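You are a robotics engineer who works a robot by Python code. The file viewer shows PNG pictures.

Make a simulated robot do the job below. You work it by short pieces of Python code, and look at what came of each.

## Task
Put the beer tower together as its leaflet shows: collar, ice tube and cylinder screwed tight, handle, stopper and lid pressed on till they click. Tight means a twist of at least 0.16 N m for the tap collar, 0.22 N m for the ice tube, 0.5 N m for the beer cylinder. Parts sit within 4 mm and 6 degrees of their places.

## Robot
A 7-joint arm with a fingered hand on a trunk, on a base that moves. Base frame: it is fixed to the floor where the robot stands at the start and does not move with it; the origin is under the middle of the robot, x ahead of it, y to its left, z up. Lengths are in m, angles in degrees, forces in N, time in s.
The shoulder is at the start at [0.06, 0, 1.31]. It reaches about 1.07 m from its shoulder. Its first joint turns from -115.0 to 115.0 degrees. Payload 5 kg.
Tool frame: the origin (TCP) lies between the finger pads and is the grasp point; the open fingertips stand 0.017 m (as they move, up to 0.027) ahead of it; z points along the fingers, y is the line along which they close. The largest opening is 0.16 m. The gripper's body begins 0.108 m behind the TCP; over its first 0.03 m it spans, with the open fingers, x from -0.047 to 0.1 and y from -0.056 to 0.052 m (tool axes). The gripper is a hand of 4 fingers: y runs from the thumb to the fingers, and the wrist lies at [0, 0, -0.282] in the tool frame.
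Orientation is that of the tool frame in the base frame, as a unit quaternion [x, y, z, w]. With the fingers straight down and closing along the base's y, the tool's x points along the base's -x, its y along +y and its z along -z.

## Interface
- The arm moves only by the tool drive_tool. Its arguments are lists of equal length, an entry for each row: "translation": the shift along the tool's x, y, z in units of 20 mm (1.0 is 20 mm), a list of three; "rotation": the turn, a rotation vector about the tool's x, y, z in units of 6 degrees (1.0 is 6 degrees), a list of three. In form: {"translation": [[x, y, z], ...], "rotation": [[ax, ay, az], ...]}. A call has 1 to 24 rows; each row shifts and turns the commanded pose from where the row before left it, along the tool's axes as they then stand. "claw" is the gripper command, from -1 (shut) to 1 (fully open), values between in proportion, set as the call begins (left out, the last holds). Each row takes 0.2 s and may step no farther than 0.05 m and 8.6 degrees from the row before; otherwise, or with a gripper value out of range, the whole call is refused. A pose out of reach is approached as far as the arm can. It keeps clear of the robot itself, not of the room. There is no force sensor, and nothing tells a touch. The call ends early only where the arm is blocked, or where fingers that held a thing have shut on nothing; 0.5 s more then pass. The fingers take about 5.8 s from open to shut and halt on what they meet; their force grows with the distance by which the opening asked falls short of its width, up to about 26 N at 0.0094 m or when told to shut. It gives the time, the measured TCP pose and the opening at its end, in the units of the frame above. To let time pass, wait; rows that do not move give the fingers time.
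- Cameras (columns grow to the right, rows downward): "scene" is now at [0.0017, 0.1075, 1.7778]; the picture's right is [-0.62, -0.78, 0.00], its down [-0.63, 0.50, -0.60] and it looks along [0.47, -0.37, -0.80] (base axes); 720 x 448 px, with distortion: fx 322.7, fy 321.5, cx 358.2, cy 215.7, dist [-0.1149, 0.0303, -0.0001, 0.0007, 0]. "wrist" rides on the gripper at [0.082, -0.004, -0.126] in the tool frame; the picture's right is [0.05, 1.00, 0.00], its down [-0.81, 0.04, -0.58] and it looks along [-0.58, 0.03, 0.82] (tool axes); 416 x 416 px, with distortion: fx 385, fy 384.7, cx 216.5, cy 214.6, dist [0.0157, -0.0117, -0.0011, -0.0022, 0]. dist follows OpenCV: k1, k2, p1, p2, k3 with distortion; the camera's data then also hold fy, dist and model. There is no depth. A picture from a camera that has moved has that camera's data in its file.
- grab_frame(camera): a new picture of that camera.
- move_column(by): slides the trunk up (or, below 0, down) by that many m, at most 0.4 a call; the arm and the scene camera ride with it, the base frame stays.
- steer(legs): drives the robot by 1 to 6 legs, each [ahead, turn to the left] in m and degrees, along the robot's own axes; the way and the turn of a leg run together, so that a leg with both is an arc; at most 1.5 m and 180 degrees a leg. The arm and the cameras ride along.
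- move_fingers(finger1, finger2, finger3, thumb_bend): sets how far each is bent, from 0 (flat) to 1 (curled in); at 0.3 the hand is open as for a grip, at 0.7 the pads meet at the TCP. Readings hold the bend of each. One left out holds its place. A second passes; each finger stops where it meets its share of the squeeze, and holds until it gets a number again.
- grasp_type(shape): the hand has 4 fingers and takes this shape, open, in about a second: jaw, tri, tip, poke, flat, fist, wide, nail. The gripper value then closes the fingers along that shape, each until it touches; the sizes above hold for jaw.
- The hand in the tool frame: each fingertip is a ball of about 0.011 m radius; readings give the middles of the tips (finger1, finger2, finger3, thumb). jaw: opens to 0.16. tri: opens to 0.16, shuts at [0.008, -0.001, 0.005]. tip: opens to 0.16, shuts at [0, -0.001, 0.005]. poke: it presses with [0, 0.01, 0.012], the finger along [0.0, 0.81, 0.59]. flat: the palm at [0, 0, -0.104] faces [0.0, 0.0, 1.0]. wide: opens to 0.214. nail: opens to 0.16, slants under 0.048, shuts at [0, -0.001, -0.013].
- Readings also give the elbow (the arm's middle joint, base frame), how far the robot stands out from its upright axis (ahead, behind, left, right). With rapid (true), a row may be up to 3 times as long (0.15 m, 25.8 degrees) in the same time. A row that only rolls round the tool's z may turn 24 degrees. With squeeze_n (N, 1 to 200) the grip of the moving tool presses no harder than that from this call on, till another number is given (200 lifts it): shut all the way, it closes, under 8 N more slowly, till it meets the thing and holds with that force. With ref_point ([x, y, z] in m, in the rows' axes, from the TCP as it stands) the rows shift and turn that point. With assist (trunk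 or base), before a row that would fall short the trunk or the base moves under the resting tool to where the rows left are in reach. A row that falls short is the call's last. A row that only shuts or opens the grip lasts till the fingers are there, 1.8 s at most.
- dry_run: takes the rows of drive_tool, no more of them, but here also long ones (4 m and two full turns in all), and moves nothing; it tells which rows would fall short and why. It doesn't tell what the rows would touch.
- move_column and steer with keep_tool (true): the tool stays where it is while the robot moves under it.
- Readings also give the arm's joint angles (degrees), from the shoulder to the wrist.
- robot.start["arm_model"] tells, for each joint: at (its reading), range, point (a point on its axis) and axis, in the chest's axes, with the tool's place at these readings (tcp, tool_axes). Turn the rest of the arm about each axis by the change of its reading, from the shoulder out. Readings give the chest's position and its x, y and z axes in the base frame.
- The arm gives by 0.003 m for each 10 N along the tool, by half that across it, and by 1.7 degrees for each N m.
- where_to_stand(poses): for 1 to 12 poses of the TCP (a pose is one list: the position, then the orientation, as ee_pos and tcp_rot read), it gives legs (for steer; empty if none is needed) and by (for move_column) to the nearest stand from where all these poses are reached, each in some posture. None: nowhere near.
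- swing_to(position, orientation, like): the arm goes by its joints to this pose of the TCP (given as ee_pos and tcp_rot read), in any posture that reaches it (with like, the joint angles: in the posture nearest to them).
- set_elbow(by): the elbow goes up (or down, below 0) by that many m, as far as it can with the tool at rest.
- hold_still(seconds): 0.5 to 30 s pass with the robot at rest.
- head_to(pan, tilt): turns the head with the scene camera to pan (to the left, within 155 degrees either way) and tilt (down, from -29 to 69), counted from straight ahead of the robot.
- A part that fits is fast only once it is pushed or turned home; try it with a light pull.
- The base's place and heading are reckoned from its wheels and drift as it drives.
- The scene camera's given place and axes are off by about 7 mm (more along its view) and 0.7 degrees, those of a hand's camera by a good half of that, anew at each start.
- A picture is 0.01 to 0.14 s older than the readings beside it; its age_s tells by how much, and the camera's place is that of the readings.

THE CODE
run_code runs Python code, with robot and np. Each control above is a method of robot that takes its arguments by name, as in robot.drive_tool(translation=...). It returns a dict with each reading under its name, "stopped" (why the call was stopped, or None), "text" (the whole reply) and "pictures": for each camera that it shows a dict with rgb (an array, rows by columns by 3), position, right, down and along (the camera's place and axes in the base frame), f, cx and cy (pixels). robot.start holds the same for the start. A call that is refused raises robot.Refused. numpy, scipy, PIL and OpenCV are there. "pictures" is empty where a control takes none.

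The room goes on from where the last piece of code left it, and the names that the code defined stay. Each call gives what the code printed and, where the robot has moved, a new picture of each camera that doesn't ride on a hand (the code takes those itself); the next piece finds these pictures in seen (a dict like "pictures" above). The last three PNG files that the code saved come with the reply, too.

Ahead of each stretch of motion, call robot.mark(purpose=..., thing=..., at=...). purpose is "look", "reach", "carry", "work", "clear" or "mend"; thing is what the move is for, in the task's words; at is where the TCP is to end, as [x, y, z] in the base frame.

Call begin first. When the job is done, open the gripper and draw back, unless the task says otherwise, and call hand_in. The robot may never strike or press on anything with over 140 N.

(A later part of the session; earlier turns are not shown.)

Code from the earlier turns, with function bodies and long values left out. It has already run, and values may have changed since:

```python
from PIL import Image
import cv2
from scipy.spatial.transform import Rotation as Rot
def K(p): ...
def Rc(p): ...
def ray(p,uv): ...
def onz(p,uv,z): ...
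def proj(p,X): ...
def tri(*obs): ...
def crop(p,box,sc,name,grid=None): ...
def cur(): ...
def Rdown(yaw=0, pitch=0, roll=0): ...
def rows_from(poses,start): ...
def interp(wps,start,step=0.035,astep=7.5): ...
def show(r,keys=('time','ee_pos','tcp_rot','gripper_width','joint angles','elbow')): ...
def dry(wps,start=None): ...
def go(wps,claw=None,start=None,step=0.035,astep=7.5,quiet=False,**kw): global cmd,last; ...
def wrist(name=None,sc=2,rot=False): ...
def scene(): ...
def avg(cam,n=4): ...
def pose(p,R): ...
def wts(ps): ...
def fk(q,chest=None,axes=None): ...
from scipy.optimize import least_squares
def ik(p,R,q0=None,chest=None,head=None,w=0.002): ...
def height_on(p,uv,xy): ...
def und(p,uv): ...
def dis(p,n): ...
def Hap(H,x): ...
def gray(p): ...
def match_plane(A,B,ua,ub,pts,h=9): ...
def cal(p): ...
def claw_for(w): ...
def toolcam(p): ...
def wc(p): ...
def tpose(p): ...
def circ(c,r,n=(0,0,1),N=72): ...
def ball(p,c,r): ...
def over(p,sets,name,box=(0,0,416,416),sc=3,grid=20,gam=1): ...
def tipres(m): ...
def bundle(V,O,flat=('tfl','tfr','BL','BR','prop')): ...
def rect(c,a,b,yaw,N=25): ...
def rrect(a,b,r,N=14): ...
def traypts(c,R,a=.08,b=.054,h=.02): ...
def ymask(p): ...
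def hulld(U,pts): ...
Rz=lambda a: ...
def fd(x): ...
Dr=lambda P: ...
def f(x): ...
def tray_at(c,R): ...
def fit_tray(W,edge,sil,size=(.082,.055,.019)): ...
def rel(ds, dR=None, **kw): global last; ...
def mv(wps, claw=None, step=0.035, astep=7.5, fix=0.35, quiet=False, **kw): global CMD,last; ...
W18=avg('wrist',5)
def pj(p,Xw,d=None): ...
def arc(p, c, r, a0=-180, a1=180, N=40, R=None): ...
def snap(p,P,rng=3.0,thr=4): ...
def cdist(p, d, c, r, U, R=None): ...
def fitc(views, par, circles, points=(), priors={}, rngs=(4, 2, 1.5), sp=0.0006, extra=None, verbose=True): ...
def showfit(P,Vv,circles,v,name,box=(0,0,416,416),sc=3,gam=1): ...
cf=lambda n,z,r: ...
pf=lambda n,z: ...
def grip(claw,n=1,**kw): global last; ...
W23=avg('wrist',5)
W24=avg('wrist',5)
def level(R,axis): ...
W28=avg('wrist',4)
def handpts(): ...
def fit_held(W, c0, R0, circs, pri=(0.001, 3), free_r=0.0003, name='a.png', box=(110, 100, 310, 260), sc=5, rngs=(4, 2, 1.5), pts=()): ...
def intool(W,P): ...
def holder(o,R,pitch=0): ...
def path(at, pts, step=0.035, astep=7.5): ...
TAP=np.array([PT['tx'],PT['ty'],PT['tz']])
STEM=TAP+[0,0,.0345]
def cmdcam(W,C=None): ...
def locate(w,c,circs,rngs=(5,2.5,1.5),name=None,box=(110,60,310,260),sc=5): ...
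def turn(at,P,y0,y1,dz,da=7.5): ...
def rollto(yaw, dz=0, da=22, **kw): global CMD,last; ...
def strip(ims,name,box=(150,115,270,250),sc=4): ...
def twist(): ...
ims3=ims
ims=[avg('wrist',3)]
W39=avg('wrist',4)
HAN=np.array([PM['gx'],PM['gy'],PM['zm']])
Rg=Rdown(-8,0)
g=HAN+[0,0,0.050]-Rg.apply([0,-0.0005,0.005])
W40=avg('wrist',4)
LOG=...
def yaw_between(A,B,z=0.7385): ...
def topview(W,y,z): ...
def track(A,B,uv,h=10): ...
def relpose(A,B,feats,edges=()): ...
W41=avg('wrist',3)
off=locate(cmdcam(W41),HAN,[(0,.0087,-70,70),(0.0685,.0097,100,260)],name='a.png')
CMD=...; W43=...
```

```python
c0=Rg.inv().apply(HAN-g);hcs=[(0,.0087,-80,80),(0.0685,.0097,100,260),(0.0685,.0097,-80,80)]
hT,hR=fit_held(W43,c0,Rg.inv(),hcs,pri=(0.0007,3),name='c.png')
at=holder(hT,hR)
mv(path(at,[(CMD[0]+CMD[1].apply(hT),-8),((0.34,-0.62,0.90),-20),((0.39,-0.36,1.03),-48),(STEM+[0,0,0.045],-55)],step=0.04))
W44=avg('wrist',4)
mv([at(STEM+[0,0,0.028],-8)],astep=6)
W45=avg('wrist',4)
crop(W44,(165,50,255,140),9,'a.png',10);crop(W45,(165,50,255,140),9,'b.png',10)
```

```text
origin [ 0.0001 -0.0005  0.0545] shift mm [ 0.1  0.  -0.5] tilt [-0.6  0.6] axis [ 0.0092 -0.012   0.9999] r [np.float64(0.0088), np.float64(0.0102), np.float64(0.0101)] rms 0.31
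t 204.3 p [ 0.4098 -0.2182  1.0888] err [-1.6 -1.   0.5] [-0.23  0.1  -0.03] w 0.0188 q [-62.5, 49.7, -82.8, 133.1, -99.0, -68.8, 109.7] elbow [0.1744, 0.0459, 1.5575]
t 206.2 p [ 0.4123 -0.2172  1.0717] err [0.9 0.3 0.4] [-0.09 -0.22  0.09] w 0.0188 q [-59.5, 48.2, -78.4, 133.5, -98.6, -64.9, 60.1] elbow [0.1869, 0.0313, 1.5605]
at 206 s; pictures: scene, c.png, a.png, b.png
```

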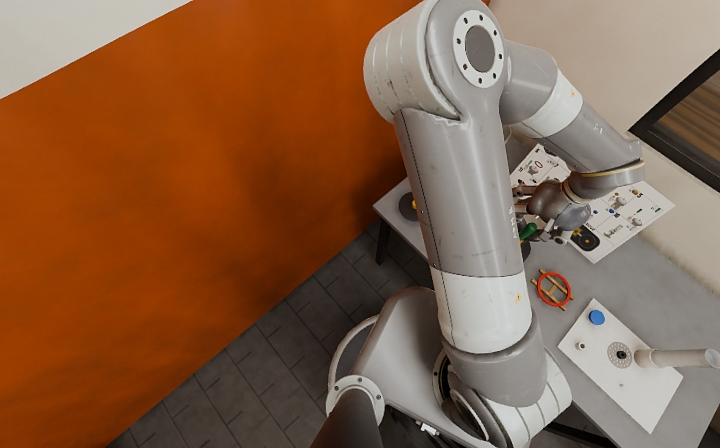

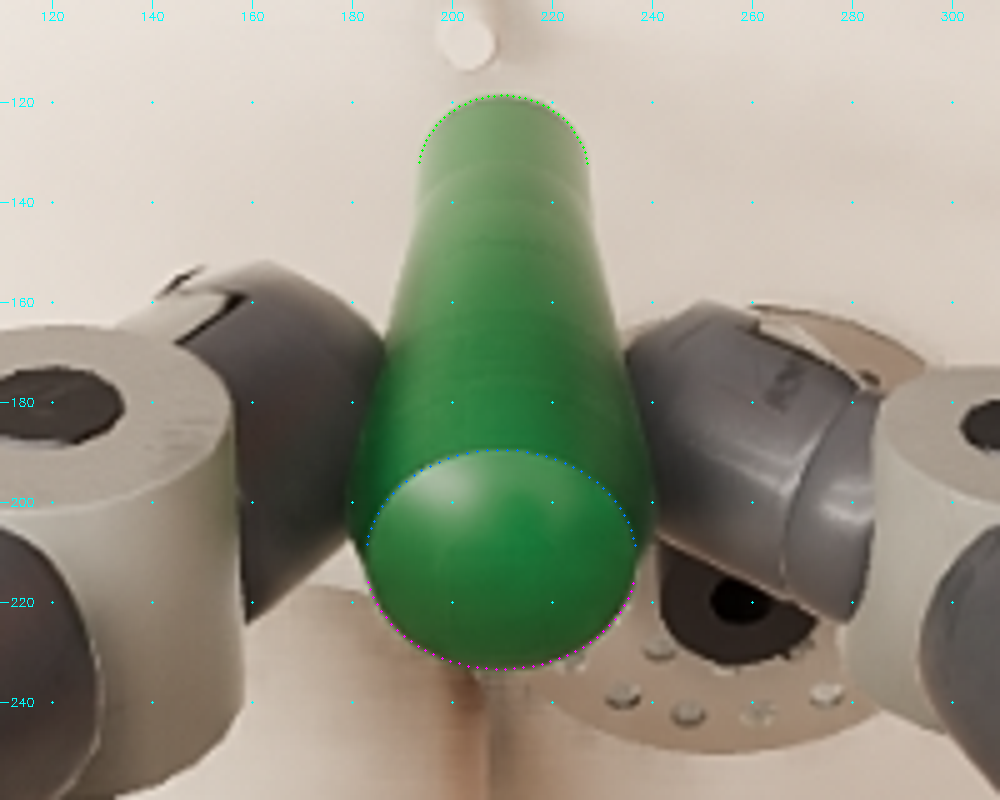

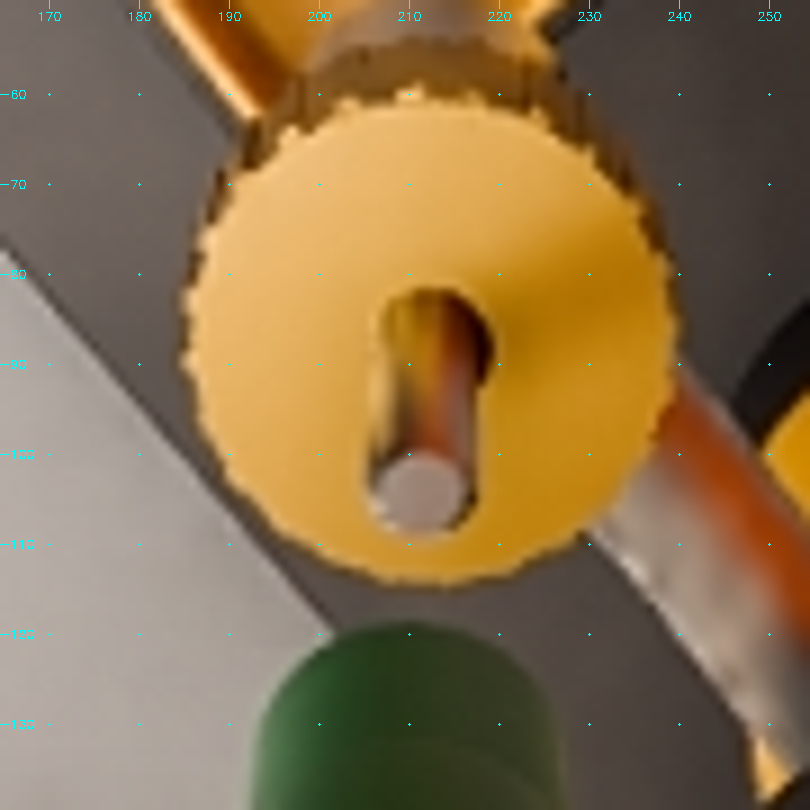

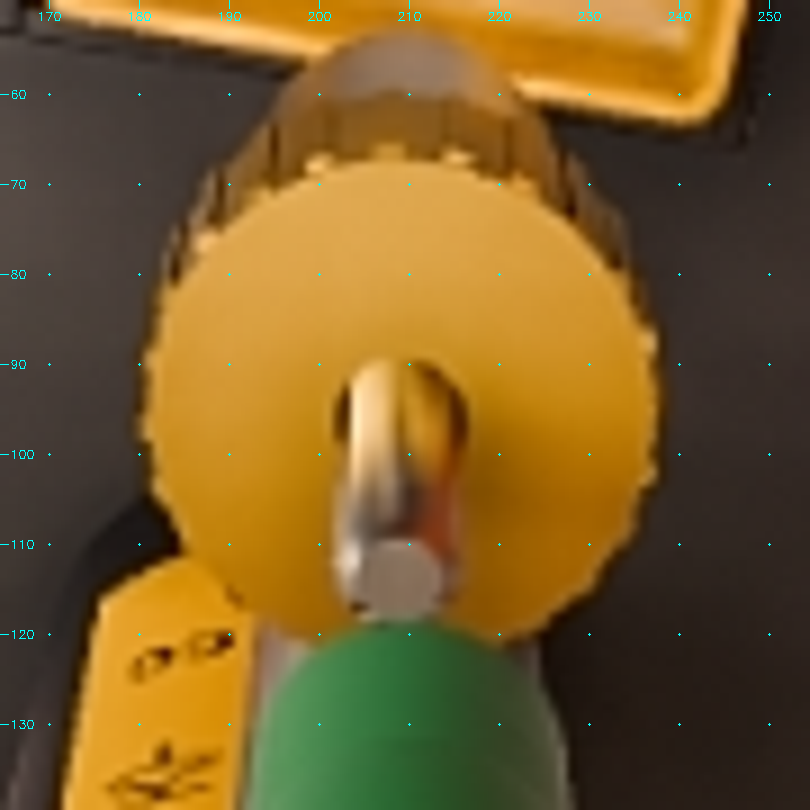

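```python
par=dict(cx=TAP[0],cy=TAP[1],cz=TAP[2]+.004,cr=.0179,sx=TAP[0],sy=TAP[1],sz=STEM[2],sr=.003)
vw=dict(a=wc(W44),b=cmdcam(W45),c=wc(W39),d=wc(ims[0]),e=wc(ims[3]))
circles=[(k,cf('c','cz','cr'),-130,130) for k in 'abc']+[(k,cf('c','cz','cr'),-60,60) for k in 'de']+[(k,cf('c','cz','cr'),115,160) for k in 'de']+[(k,cf('s','sz','sr'),-180,180) for k in 'abc']
PT,Vv=fitc(vw,par,circles,priors=dict(cx=(TAP[0],.0004),cy=(TAP[1],.0004),cz=(TAP[2]+.004,.0007)),rngs=(3,2,1.5),extra=lambda P:[(P['sz']-P['cz']-.031)/.0007])
dS=np.array([PT['sx']-PT['cx'],PT['sy']-PT['cy'],0]);print(dS*1000)
STEM=np.r_[TAP[:2]+dS[:2],PT['sz']]
off=locate(cmdcam(W45),np.r_[TAP[:2],PT['cz']],[(0,.0179,-130,130)]);CMD=(CMD[0]-off,CMD[1])
mv([at(STEM+[0,0,0.008],-8,0.007),at(STEM+[0,0,0.003],-8,0.0025)],fix=0)
W46=avg('wrist',3)
off=locate(cmdcam(W46),np.r_[TAP[:2],PT['cz']],[(0,.0179,-110,110)]);CMD=(CMD[0]-off*.8,CMD[1])
mv([at(STEM+[0,0,0.002],-8,0.001),at(STEM+[0,0,-0.006],-8,0.0015)],fix=0)
W47=avg('wrist',3);t,R=tpose(W47);print(t+R.apply(hT)-STEM)
strip([W45,W46,W47],'a.png',box=(160,65,260,240),sc=5)
```

```text
{'cx': '0.4117~0.3', 'cy': '-0.2174~0.3', 'cz': '0.9587~0.5', 'cr': '0.0181~0.1', 'sx': '0.4111~0.3', 'sy': '-0.2175~0.3', 'sz': '0.9901~0.6', 'sr': '0.0030~0.0'}
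{'a': [0.3, 0.5, -0.6], 'b': [-0.2, 0.7, -0.1], 'c': [-0.2, 0.1, -0.0], 'd': [0.1, -0.4, 0.1], 'e': [0.3, -0.8, 0.2]} rms 0.7093315720209445
[-0.5911 -0.0334  0.    ]
seen at [ 0.412  -0.2181] off mm [ 0.23 -0.78] rms 0.59 52
t 207.4 p [ 0.4112 -0.2189  1.0479] err [ 0.4 -1.4  0.3] [-0.08 -0.11 -0.03] w 0.0188 q [-56.8, 49.9, -74.2, 133.8, -95.5, -62.4, 56.8] elbow [0.2004, 0.0321, 1.5525]
seen at [ 0.4115 -0.217 ] off mm [-0.26  0.38] rms 0.63 44
t 209.4 p [ 0.411  -0.2184  1.0382] err [ 0.2 -0.9 -0.4] [-0.09 -0.22  0.09] w 0.0188 q [-55.9, 50.4, -72.8, 134.0, -94.3, -61.6, 55.6] elbow [0.2026, 0.0341, 1.5442]
[ 0.0008 -0.0008 -0.006 ]
at 209 s; pictures: scene, a.png
```

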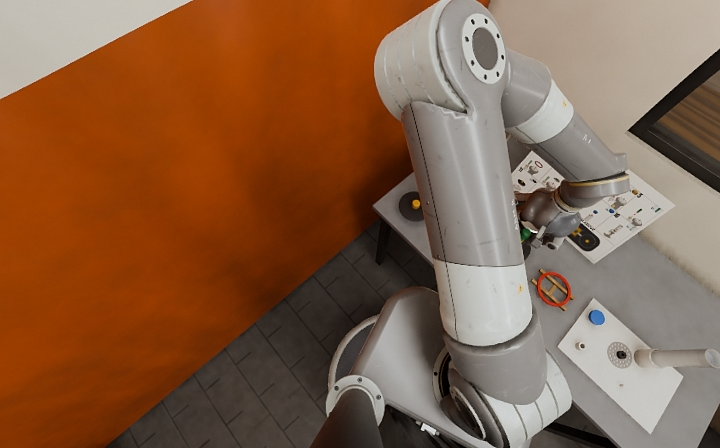

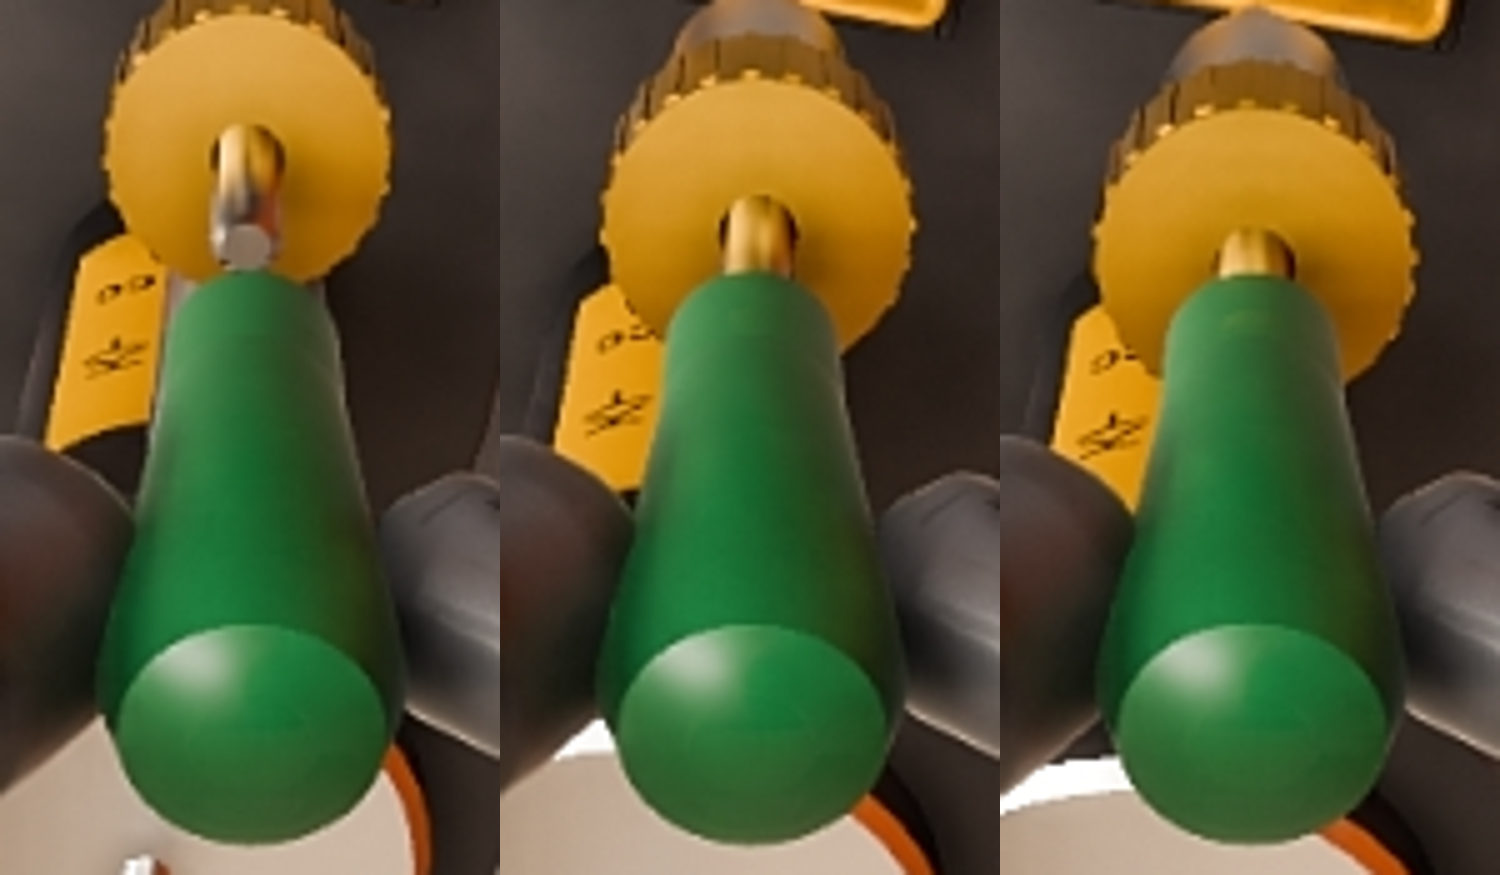

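```python
robot.mark(purpose='work',thing='tap handle',at=at(STEM+[0,0,-0.016],-8)[0].tolist())
def hdepth(W):
    t,R=tpose(W);o,_=fit_held(W,hT,hR,hcs,pri=(0.002,2),free_r=0.00003,name='c.png',rngs=(6,3,1.5));print('   bottom below stem top mm',round((STEM[2]-(t+R.apply(o))[2])*1000,1),'hand',round((STEM[2]-(t+R.apply(hT))[2])*1000,1))
hcs=[(0,.0088,-80,80),(0.0685,.0102,100,260),(0.0685,.0101,-80,80)]
ims=[]
for d in (0.013,0.018):
    mv([at(STEM+[0,0,-d],-8,0.0017)],fix=0,squeeze_n=24);ims.append(avg('wrist',3));hdepth(ims[-1])
strip([W47]+ims,'a.png',box=(160,65,260,250),sc=5)
```

```text
t 210.6 p [ 0.412  -0.2168  1.0308] err [ 1.2  0.7 -0.8] [-0.09 -0.22 -0.03] w 0.0185 q [-55.3, 50.9, -71.6, 134.0, -93.4, -60.9, 54.9] elbow [0.2083, 0.0315, 1.5432]
origin [ 0.0007 -0.0005  0.0536] shift mm [ 0.5 -0.1 -1. ] tilt [-0.3 -0. ] axis [ 0.0081 -0.0177  0.9998] r [np.float64(0.0088), np.float64(0.0102), np.float64(0.0101)] rms 0.45
   bottom below stem top mm 12.9 hand 13.9
t 211.7 p [ 0.4107 -0.2182  1.0284] err [-0.1 -0.7  1.8] [-0.09 -0.22 -0.03] w 0.0185 q [-54.8, 51.3, -70.8, 134.0, -92.7, -60.5, 54.2] elbow [0.2128, 0.0346, 1.5416]
origin [ 0.0011 -0.0005  0.0531] shift mm [ 1.  -0.  -1.4] tilt [-0.2  0.3] axis [ 0.0129 -0.0169  0.9998] r [np.float64(0.0088), np.float64(0.0102), np.float64(0.0101)] rms 0.57
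   bottom below stem top mm 15.0 hand 16.4
at 212 s; pictures: scene, c.png, a.png
```

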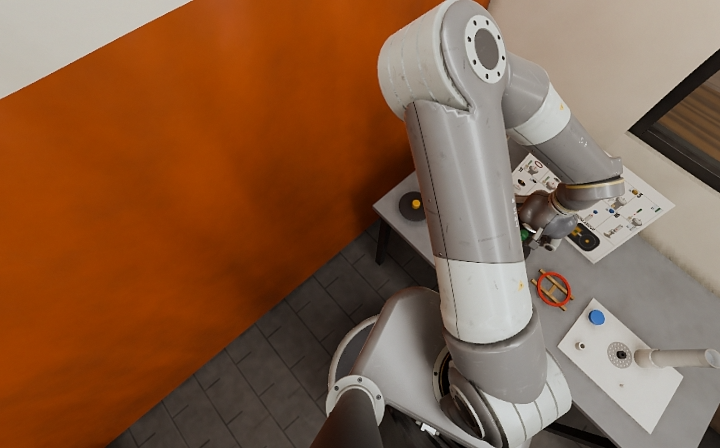

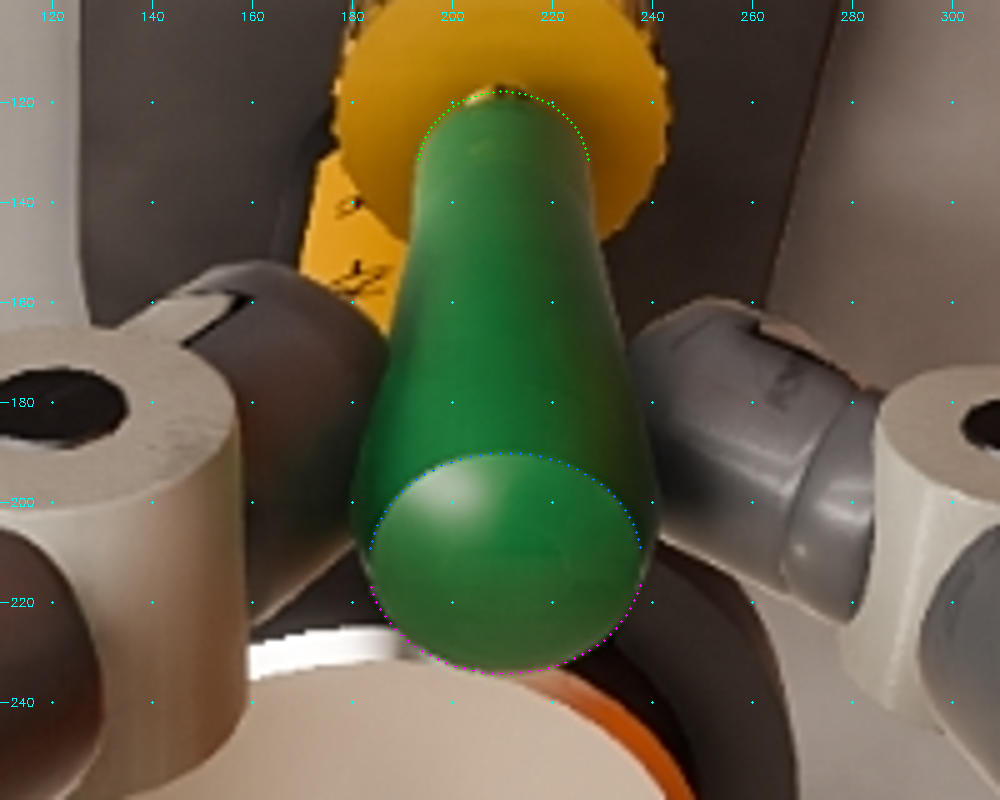

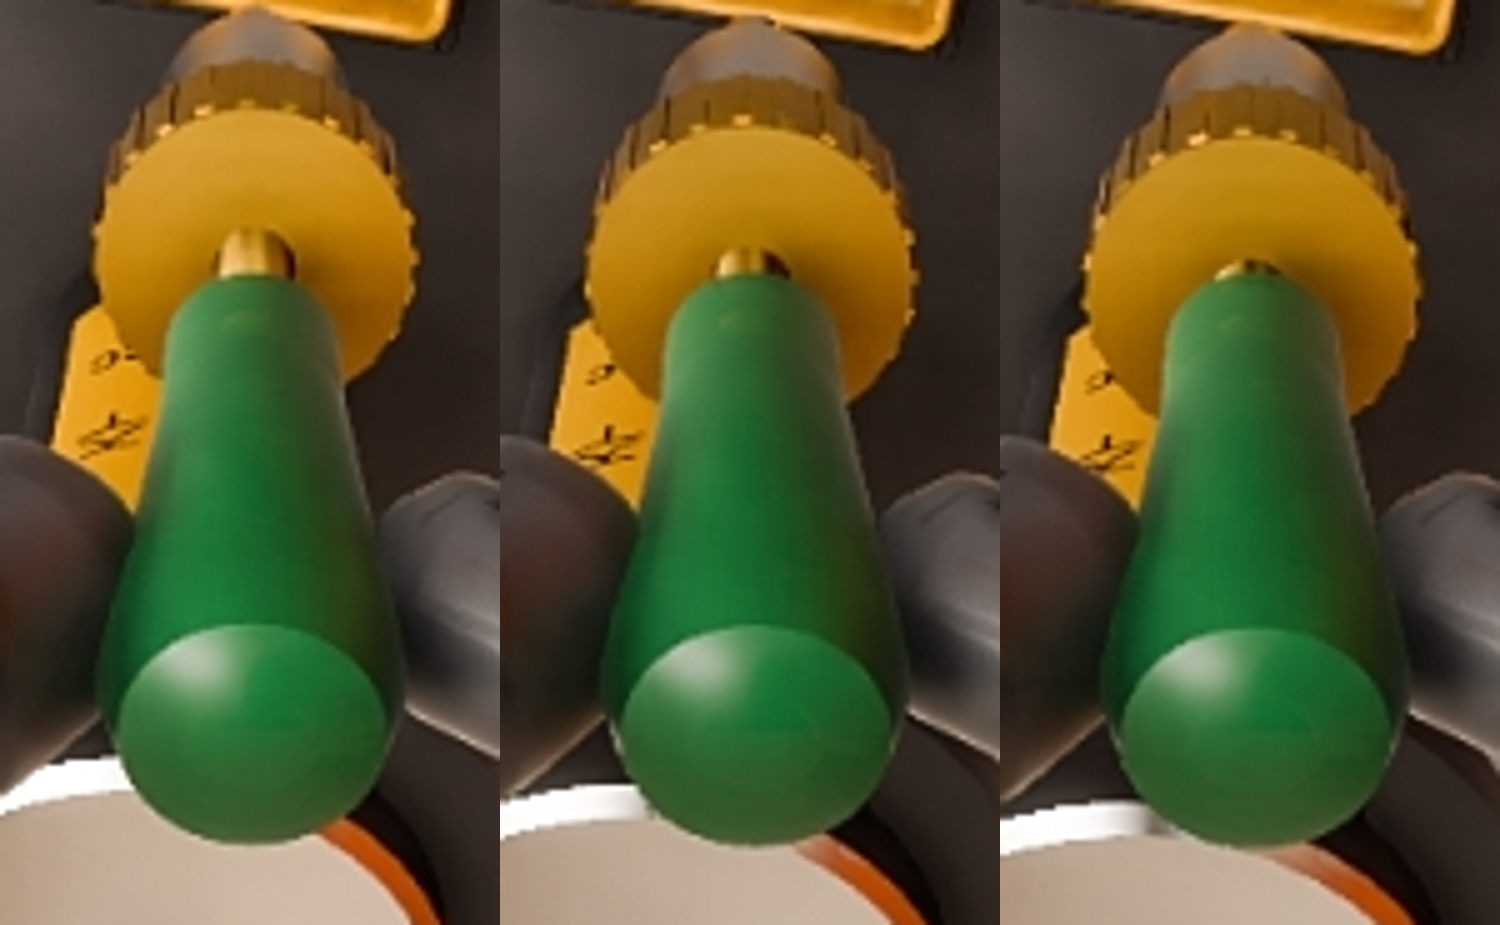

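```python
mv([at(STEM+[0,0,-0.0245],-8,0.0015)],fix=0);ims.append(avg('wrist',3));hdepth(ims[-1])
strip(ims,'a.png',box=(160,75,260,250),sc=5)
```

```text
t 212.8 p [ 0.4115 -0.2191  1.0259] err [ 0.7 -1.6  5.8] [-0.1  -0.34  0.09] w 0.019 q [-54.5, 51.4, -70.4, 133.9, -92.4, -60.3, 53.9] elbow [0.2143, 0.0341, 1.5422]
origin [ 0.0011 -0.0005  0.0524] shift mm [ 1.  -0.  -2.1] tilt [-0.6  0.5] axis [ 0.0157 -0.0235  0.9996] r [np.float64(0.0088), np.float64(0.0102), np.float64(0.0101)] rms 0.44
   bottom below stem top mm 16.9 hand 19.0
at 213 s; pictures: scene, c.png, a.png
```

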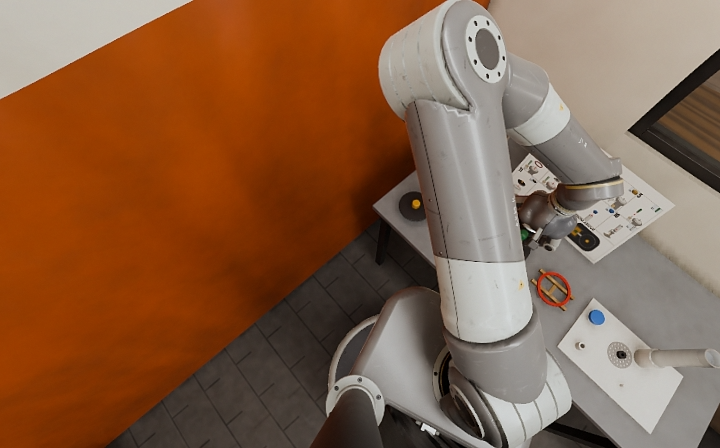

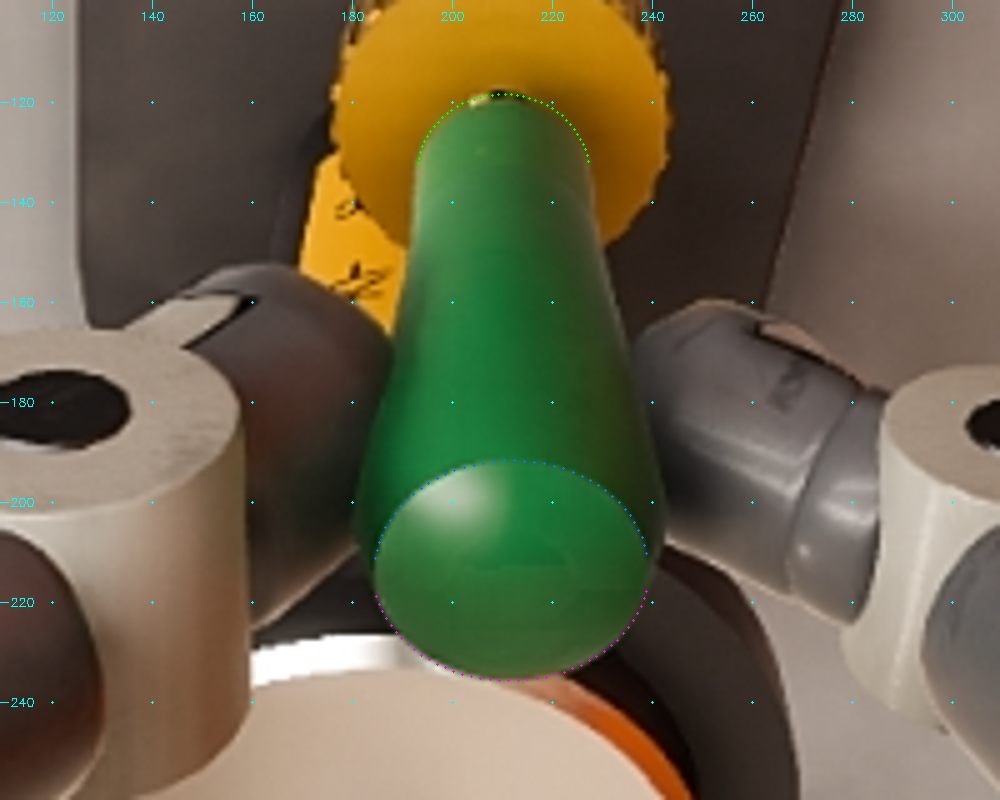

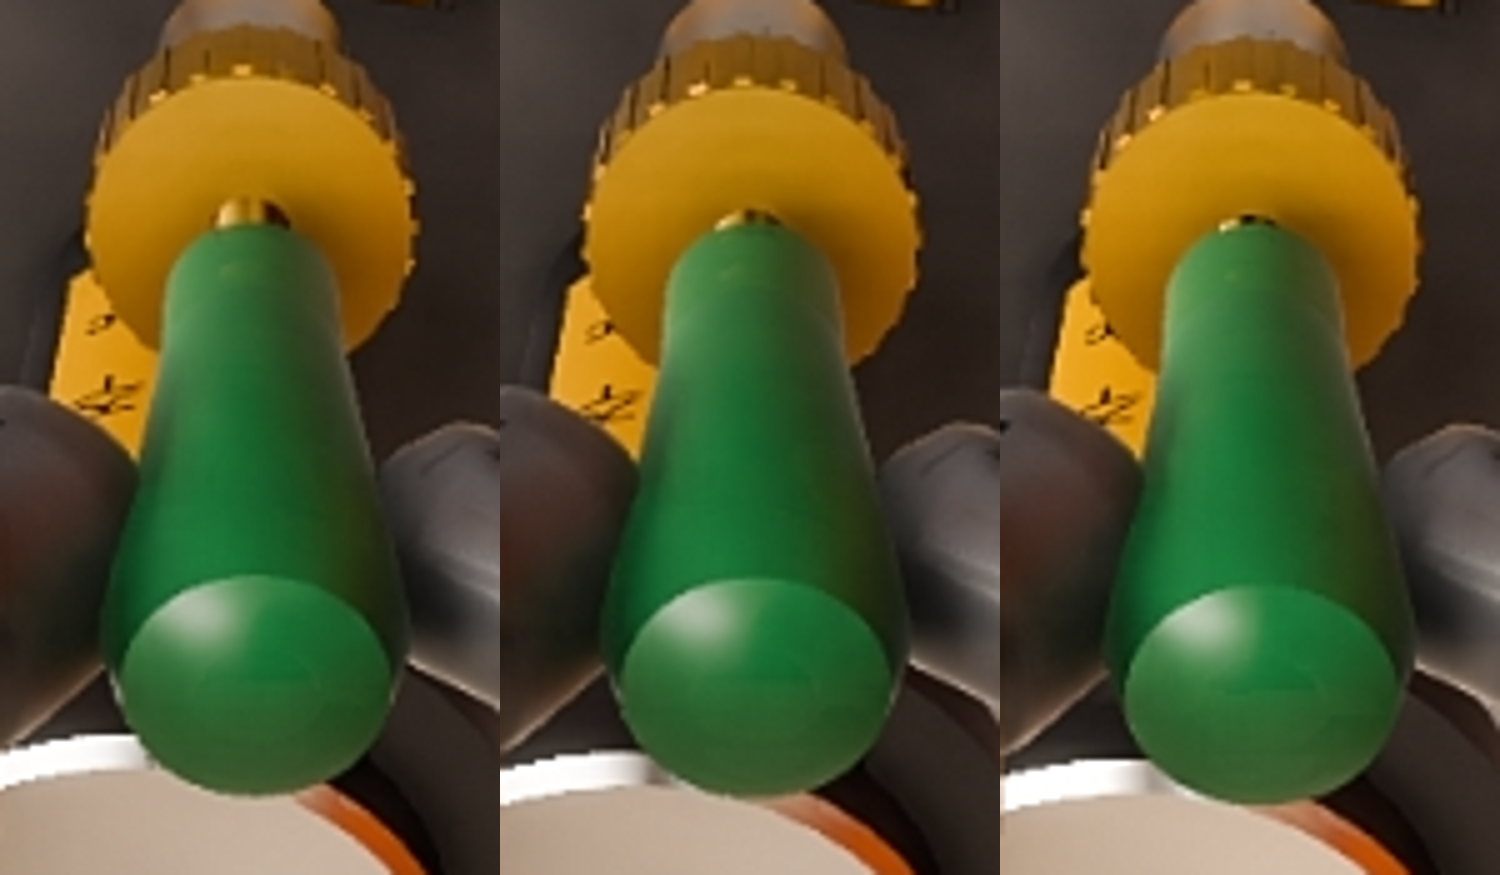

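```python
def colz(W):
    # camera height error against the command, from the collar's outline
    w=cmdcam(W);c=np.r_[TAP[:2],PT['cz']];o=locate(w,c,[(0,.0179,-100,100)]);return o
ims=[ims[-1]];colz(ims[-1])
mv([at(STEM+[0,0,-0.016],-8,0.002)],fix=0);ims.append(avg('wrist',3));hdepth(ims[-1]);colz(ims[-1])
strip(ims,'a.png',box=(160,75,260,250),sc=5)
```

```text
seen at [ 0.4095 -0.2177] off mm [-2.3 -0.3] rms 0.49 40
t 214.2 p [ 0.4122 -0.2161  1.0286] err [ 1.4  1.4 -0. ] [-0.09 -0.22  0.09] w 0.0191 q [-54.8, 51.1, -71.0, 133.9, -93.1, -60.6, 54.5] elbow [0.2103, 0.0327, 1.5422]
origin [ 0.0006 -0.0007  0.0535] shift mm [ 0.5 -0.2 -1.1] tilt [-0.7  0.1] axis [ 0.0094 -0.0252  0.9996] r [np.float64(0.0088), np.float64(0.0102), np.float64(0.0101)] rms 0.34
   bottom below stem top mm 14.1 hand 15.2
seen at [ 0.4111 -0.2178] off mm [-0.74 -0.48] rms 0.64 38
at 214 s; pictures: scene, c.png, a.png
```

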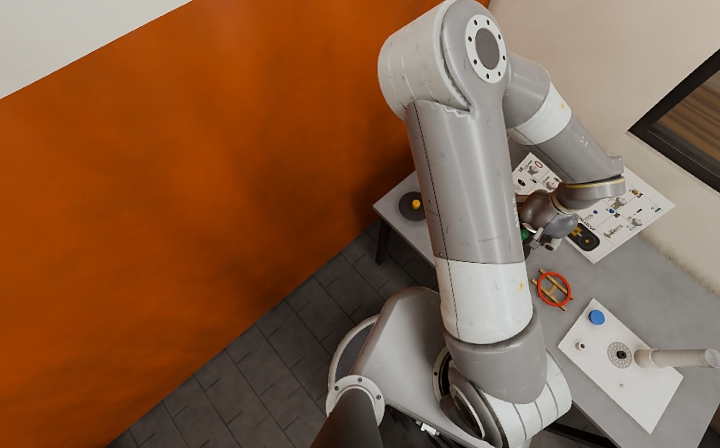

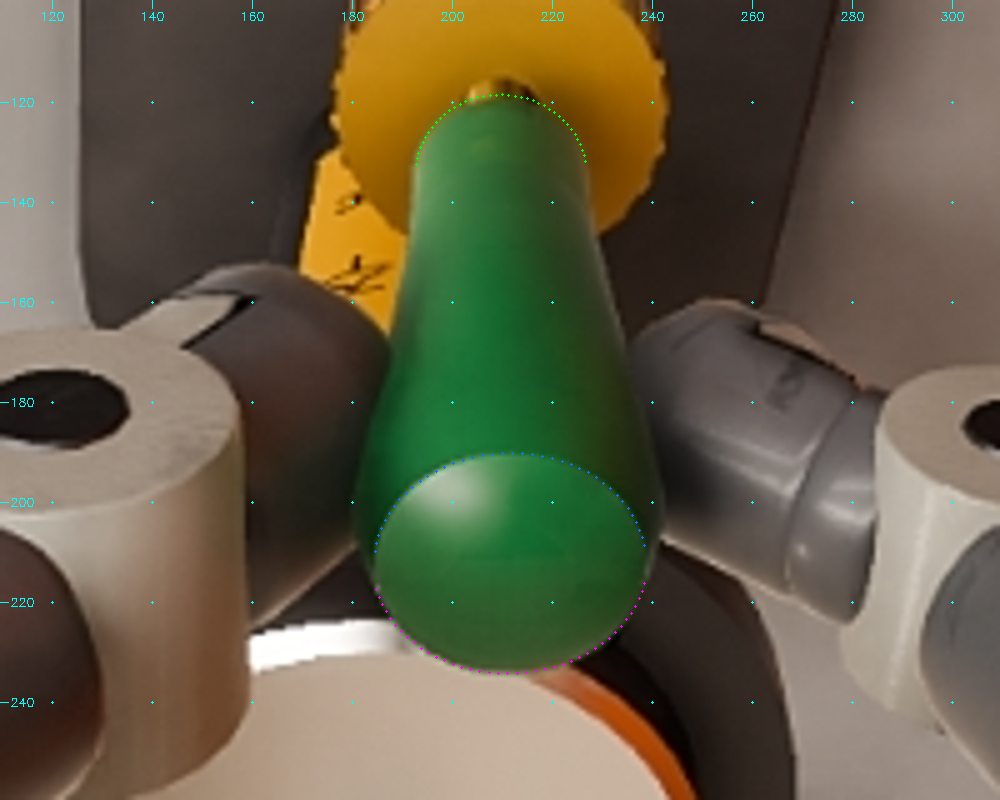

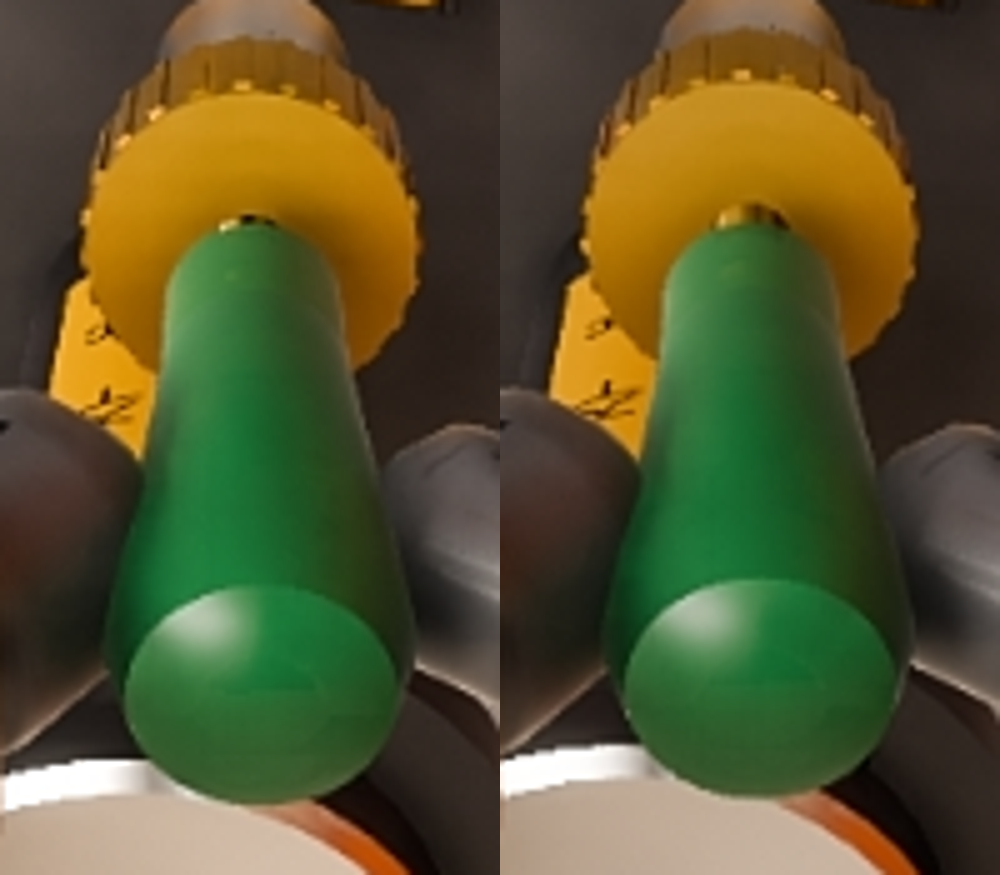

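```python
def edge_y(W,x0,x1,y0,y1,ch=lambda a:a.sum(-1)):
    pr=ch(W['rgb'][y0:y1,x0:x1].astype(float)).mean(1);g=np.abs(np.diff(pr));i=g.argmax();j=np.arange(max(0,i-1),min(len(g),i+2));return y0+.5+(g[j]*j).sum()/g[j].sum()
for d in (0.012,0.009):
    mv([at(STEM+[0,0,-d],-8,0.0015)],fix=0);ims.append(avg('wrist',3));o=colz(ims[-1]);print(tpose(ims[-1])[0][2]-CMD[0][2])
    if o[0]>0.0002:break
print([edge_y(W,165,178,212,232).round(2) for W in ims])
strip(ims,'a.png',box=(160,75,260,250),sc=4)
```

```text
t 215.2 p [ 0.4097 -0.2173  1.0335] err [-1.1  0.2  0.9] [-0.09 -0.22  0.09] w 0.0191 q [-55.2, 50.7, -71.7, 134.0, -93.7, -60.8, 54.9] elbow [0.2071, 0.0345, 1.5473]
seen at [ 0.4114 -0.2174] off mm [-0.38 -0.04] rms 0.67 39
0.0004915359412906994
t 215.8 p [ 0.4092 -0.2174  1.0338] err [-1.6  0.1 -1.8] [-0.09 -0.22 -0.03] w 0.0187 q [-55.3, 50.6, -71.8, 134.1, -93.8, -60.8, 54.9] elbow [0.208, 0.0331, 1.5456]
seen at [ 0.4129 -0.2173] off mm [1.07 0.04] rms 0.68 40
-0.0022155571759414627
[np.float64(227.45), np.float64(224.53), np.float64(221.42), np.float64(221.93)]
at 216 s; pictures: scene, a.png
```

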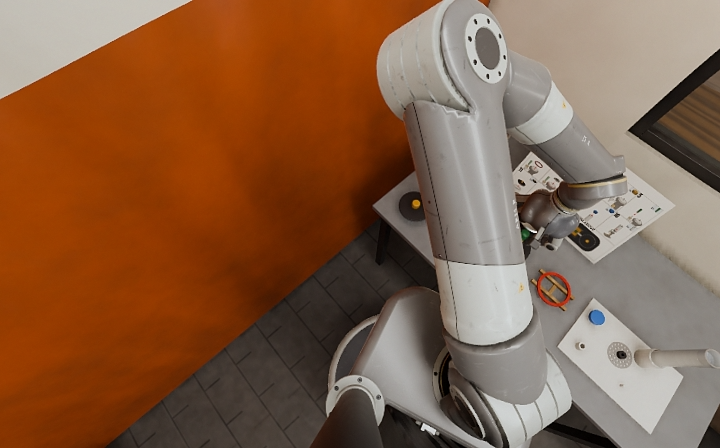

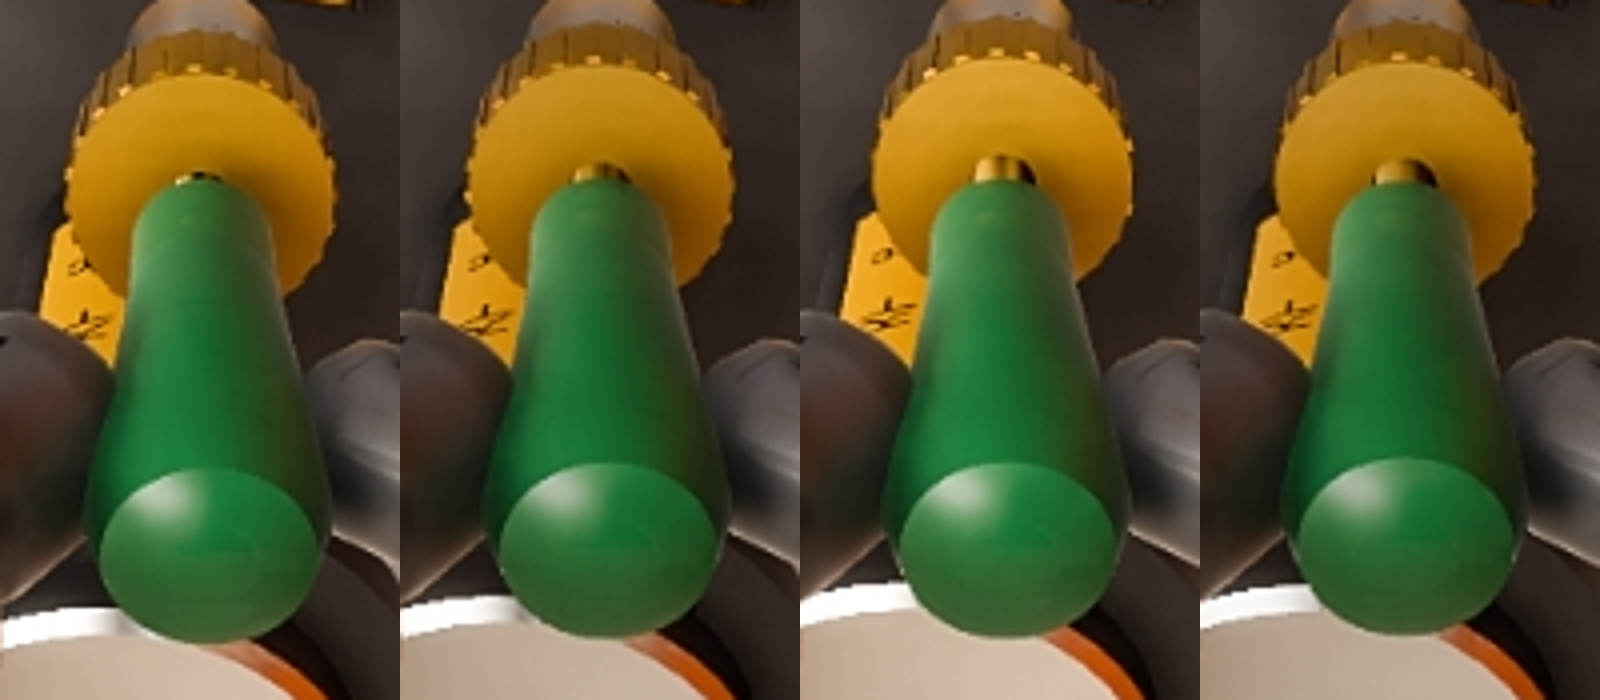

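```python
mv([at(STEM+[0,0,-0.016],-8,0.003),at(STEM+[0,0,-0.0195],-8,0.0018)],fix=0)
robot.mark(purpose='clear',thing='tap handle',at=[0.412,-0.23,1.085])
grip(claw_for(0.045))
mv([(CMD[0]+[0,0,0.025],CMD[1],0.012),((0.414,-0.225,1.085),Rdown(-12,0),0.018)],claw=claw_for(0.09))
W48=avg('wrist',4);crop(W48,(0,0,416,416),3,'c.png',20)
par=dict(rx=.474,ry=-.447,rz=.739,rb=.735,ro=.054,ri=.047)
vw=dict(a=wc(W18),b=wc(W24),c=wc(W23),d=wc(W28))
for k in vw:print(k,pj(vw[k],[.474,-.447,.739]))
circles=[('a',cf('r','rz','ro'),40,150),('a',cf('r','rz','ri'),60,150),('b',cf('r','rz','ro'),-180,-25),('b',cf('r','rz','ri'),-100,-25),('c',cf('r','rz','ro'),110,230),('d',cf('r','rz','ro'),-200,-90),('d',cf('r','rz','ri'),-90,0)]
PR,Vv=fitc(vw,par,circles,rngs=(4,3,1.5))
showfit(PR,Vv,circles,'a','a.png',(290,50,416,220),7);showfit(PR,Vv,circles,'d','b.png',(0,50,126,180),7)
```

```text
t 217.1 p [ 0.4117 -0.2173  1.0271] err [0.9 0.2 2. ] [-0.09 -0.22  0.09] w 0.0187 q [-54.8, 51.9, -70.9, 134.0, -92.0, -60.9, 54.0] elbow [0.2151, 0.032, 1.5382]
t 218.6 None w 0.0453 [[0.0296, 0.1229, -0.0129], [-0.0001, 0.0325, 0.0061], [-0.0304, 0.1241, -0.0136], [-0.0003, -0.034, 0.0036]] [0.4113, -0.2168, 1.0264]
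t 220.1 p [ 0.4146 -0.2246  1.0854] err [0.6 0.4 0.4] [-0.14 -0.22  0.18] w 0.0885 q [-59.6, 47.8, -80.2, 132.4, -100.9, -66.5, 65.6] elbow [0.1844, 0.032, 1.5644]
a [[414.68   135.7364]]
b [[ 15.6355 115.8565]]
c [[228.4038 211.8364]]
d [[ 30.0088 111.9247]]
{'rx': '0.4730~1.2', 'ry': '-0.4484~1.1', 'rz': '0.7360~2.3', 'rb': '0.7350~20.0', 'ro': '0.0556~0.4', 'ri': '0.0488~0.4'}
{'a': [-0.3, 0.1, -0.3], 'b': [0.2, 0.2, 0.1], 'c': [-0.2, -0.4, 0.3], 'd': [0.3, 0.1, -0.1]} rms 1.0160815365824447
at 220 s; pictures: scene, c.png, a.png, b.png
```

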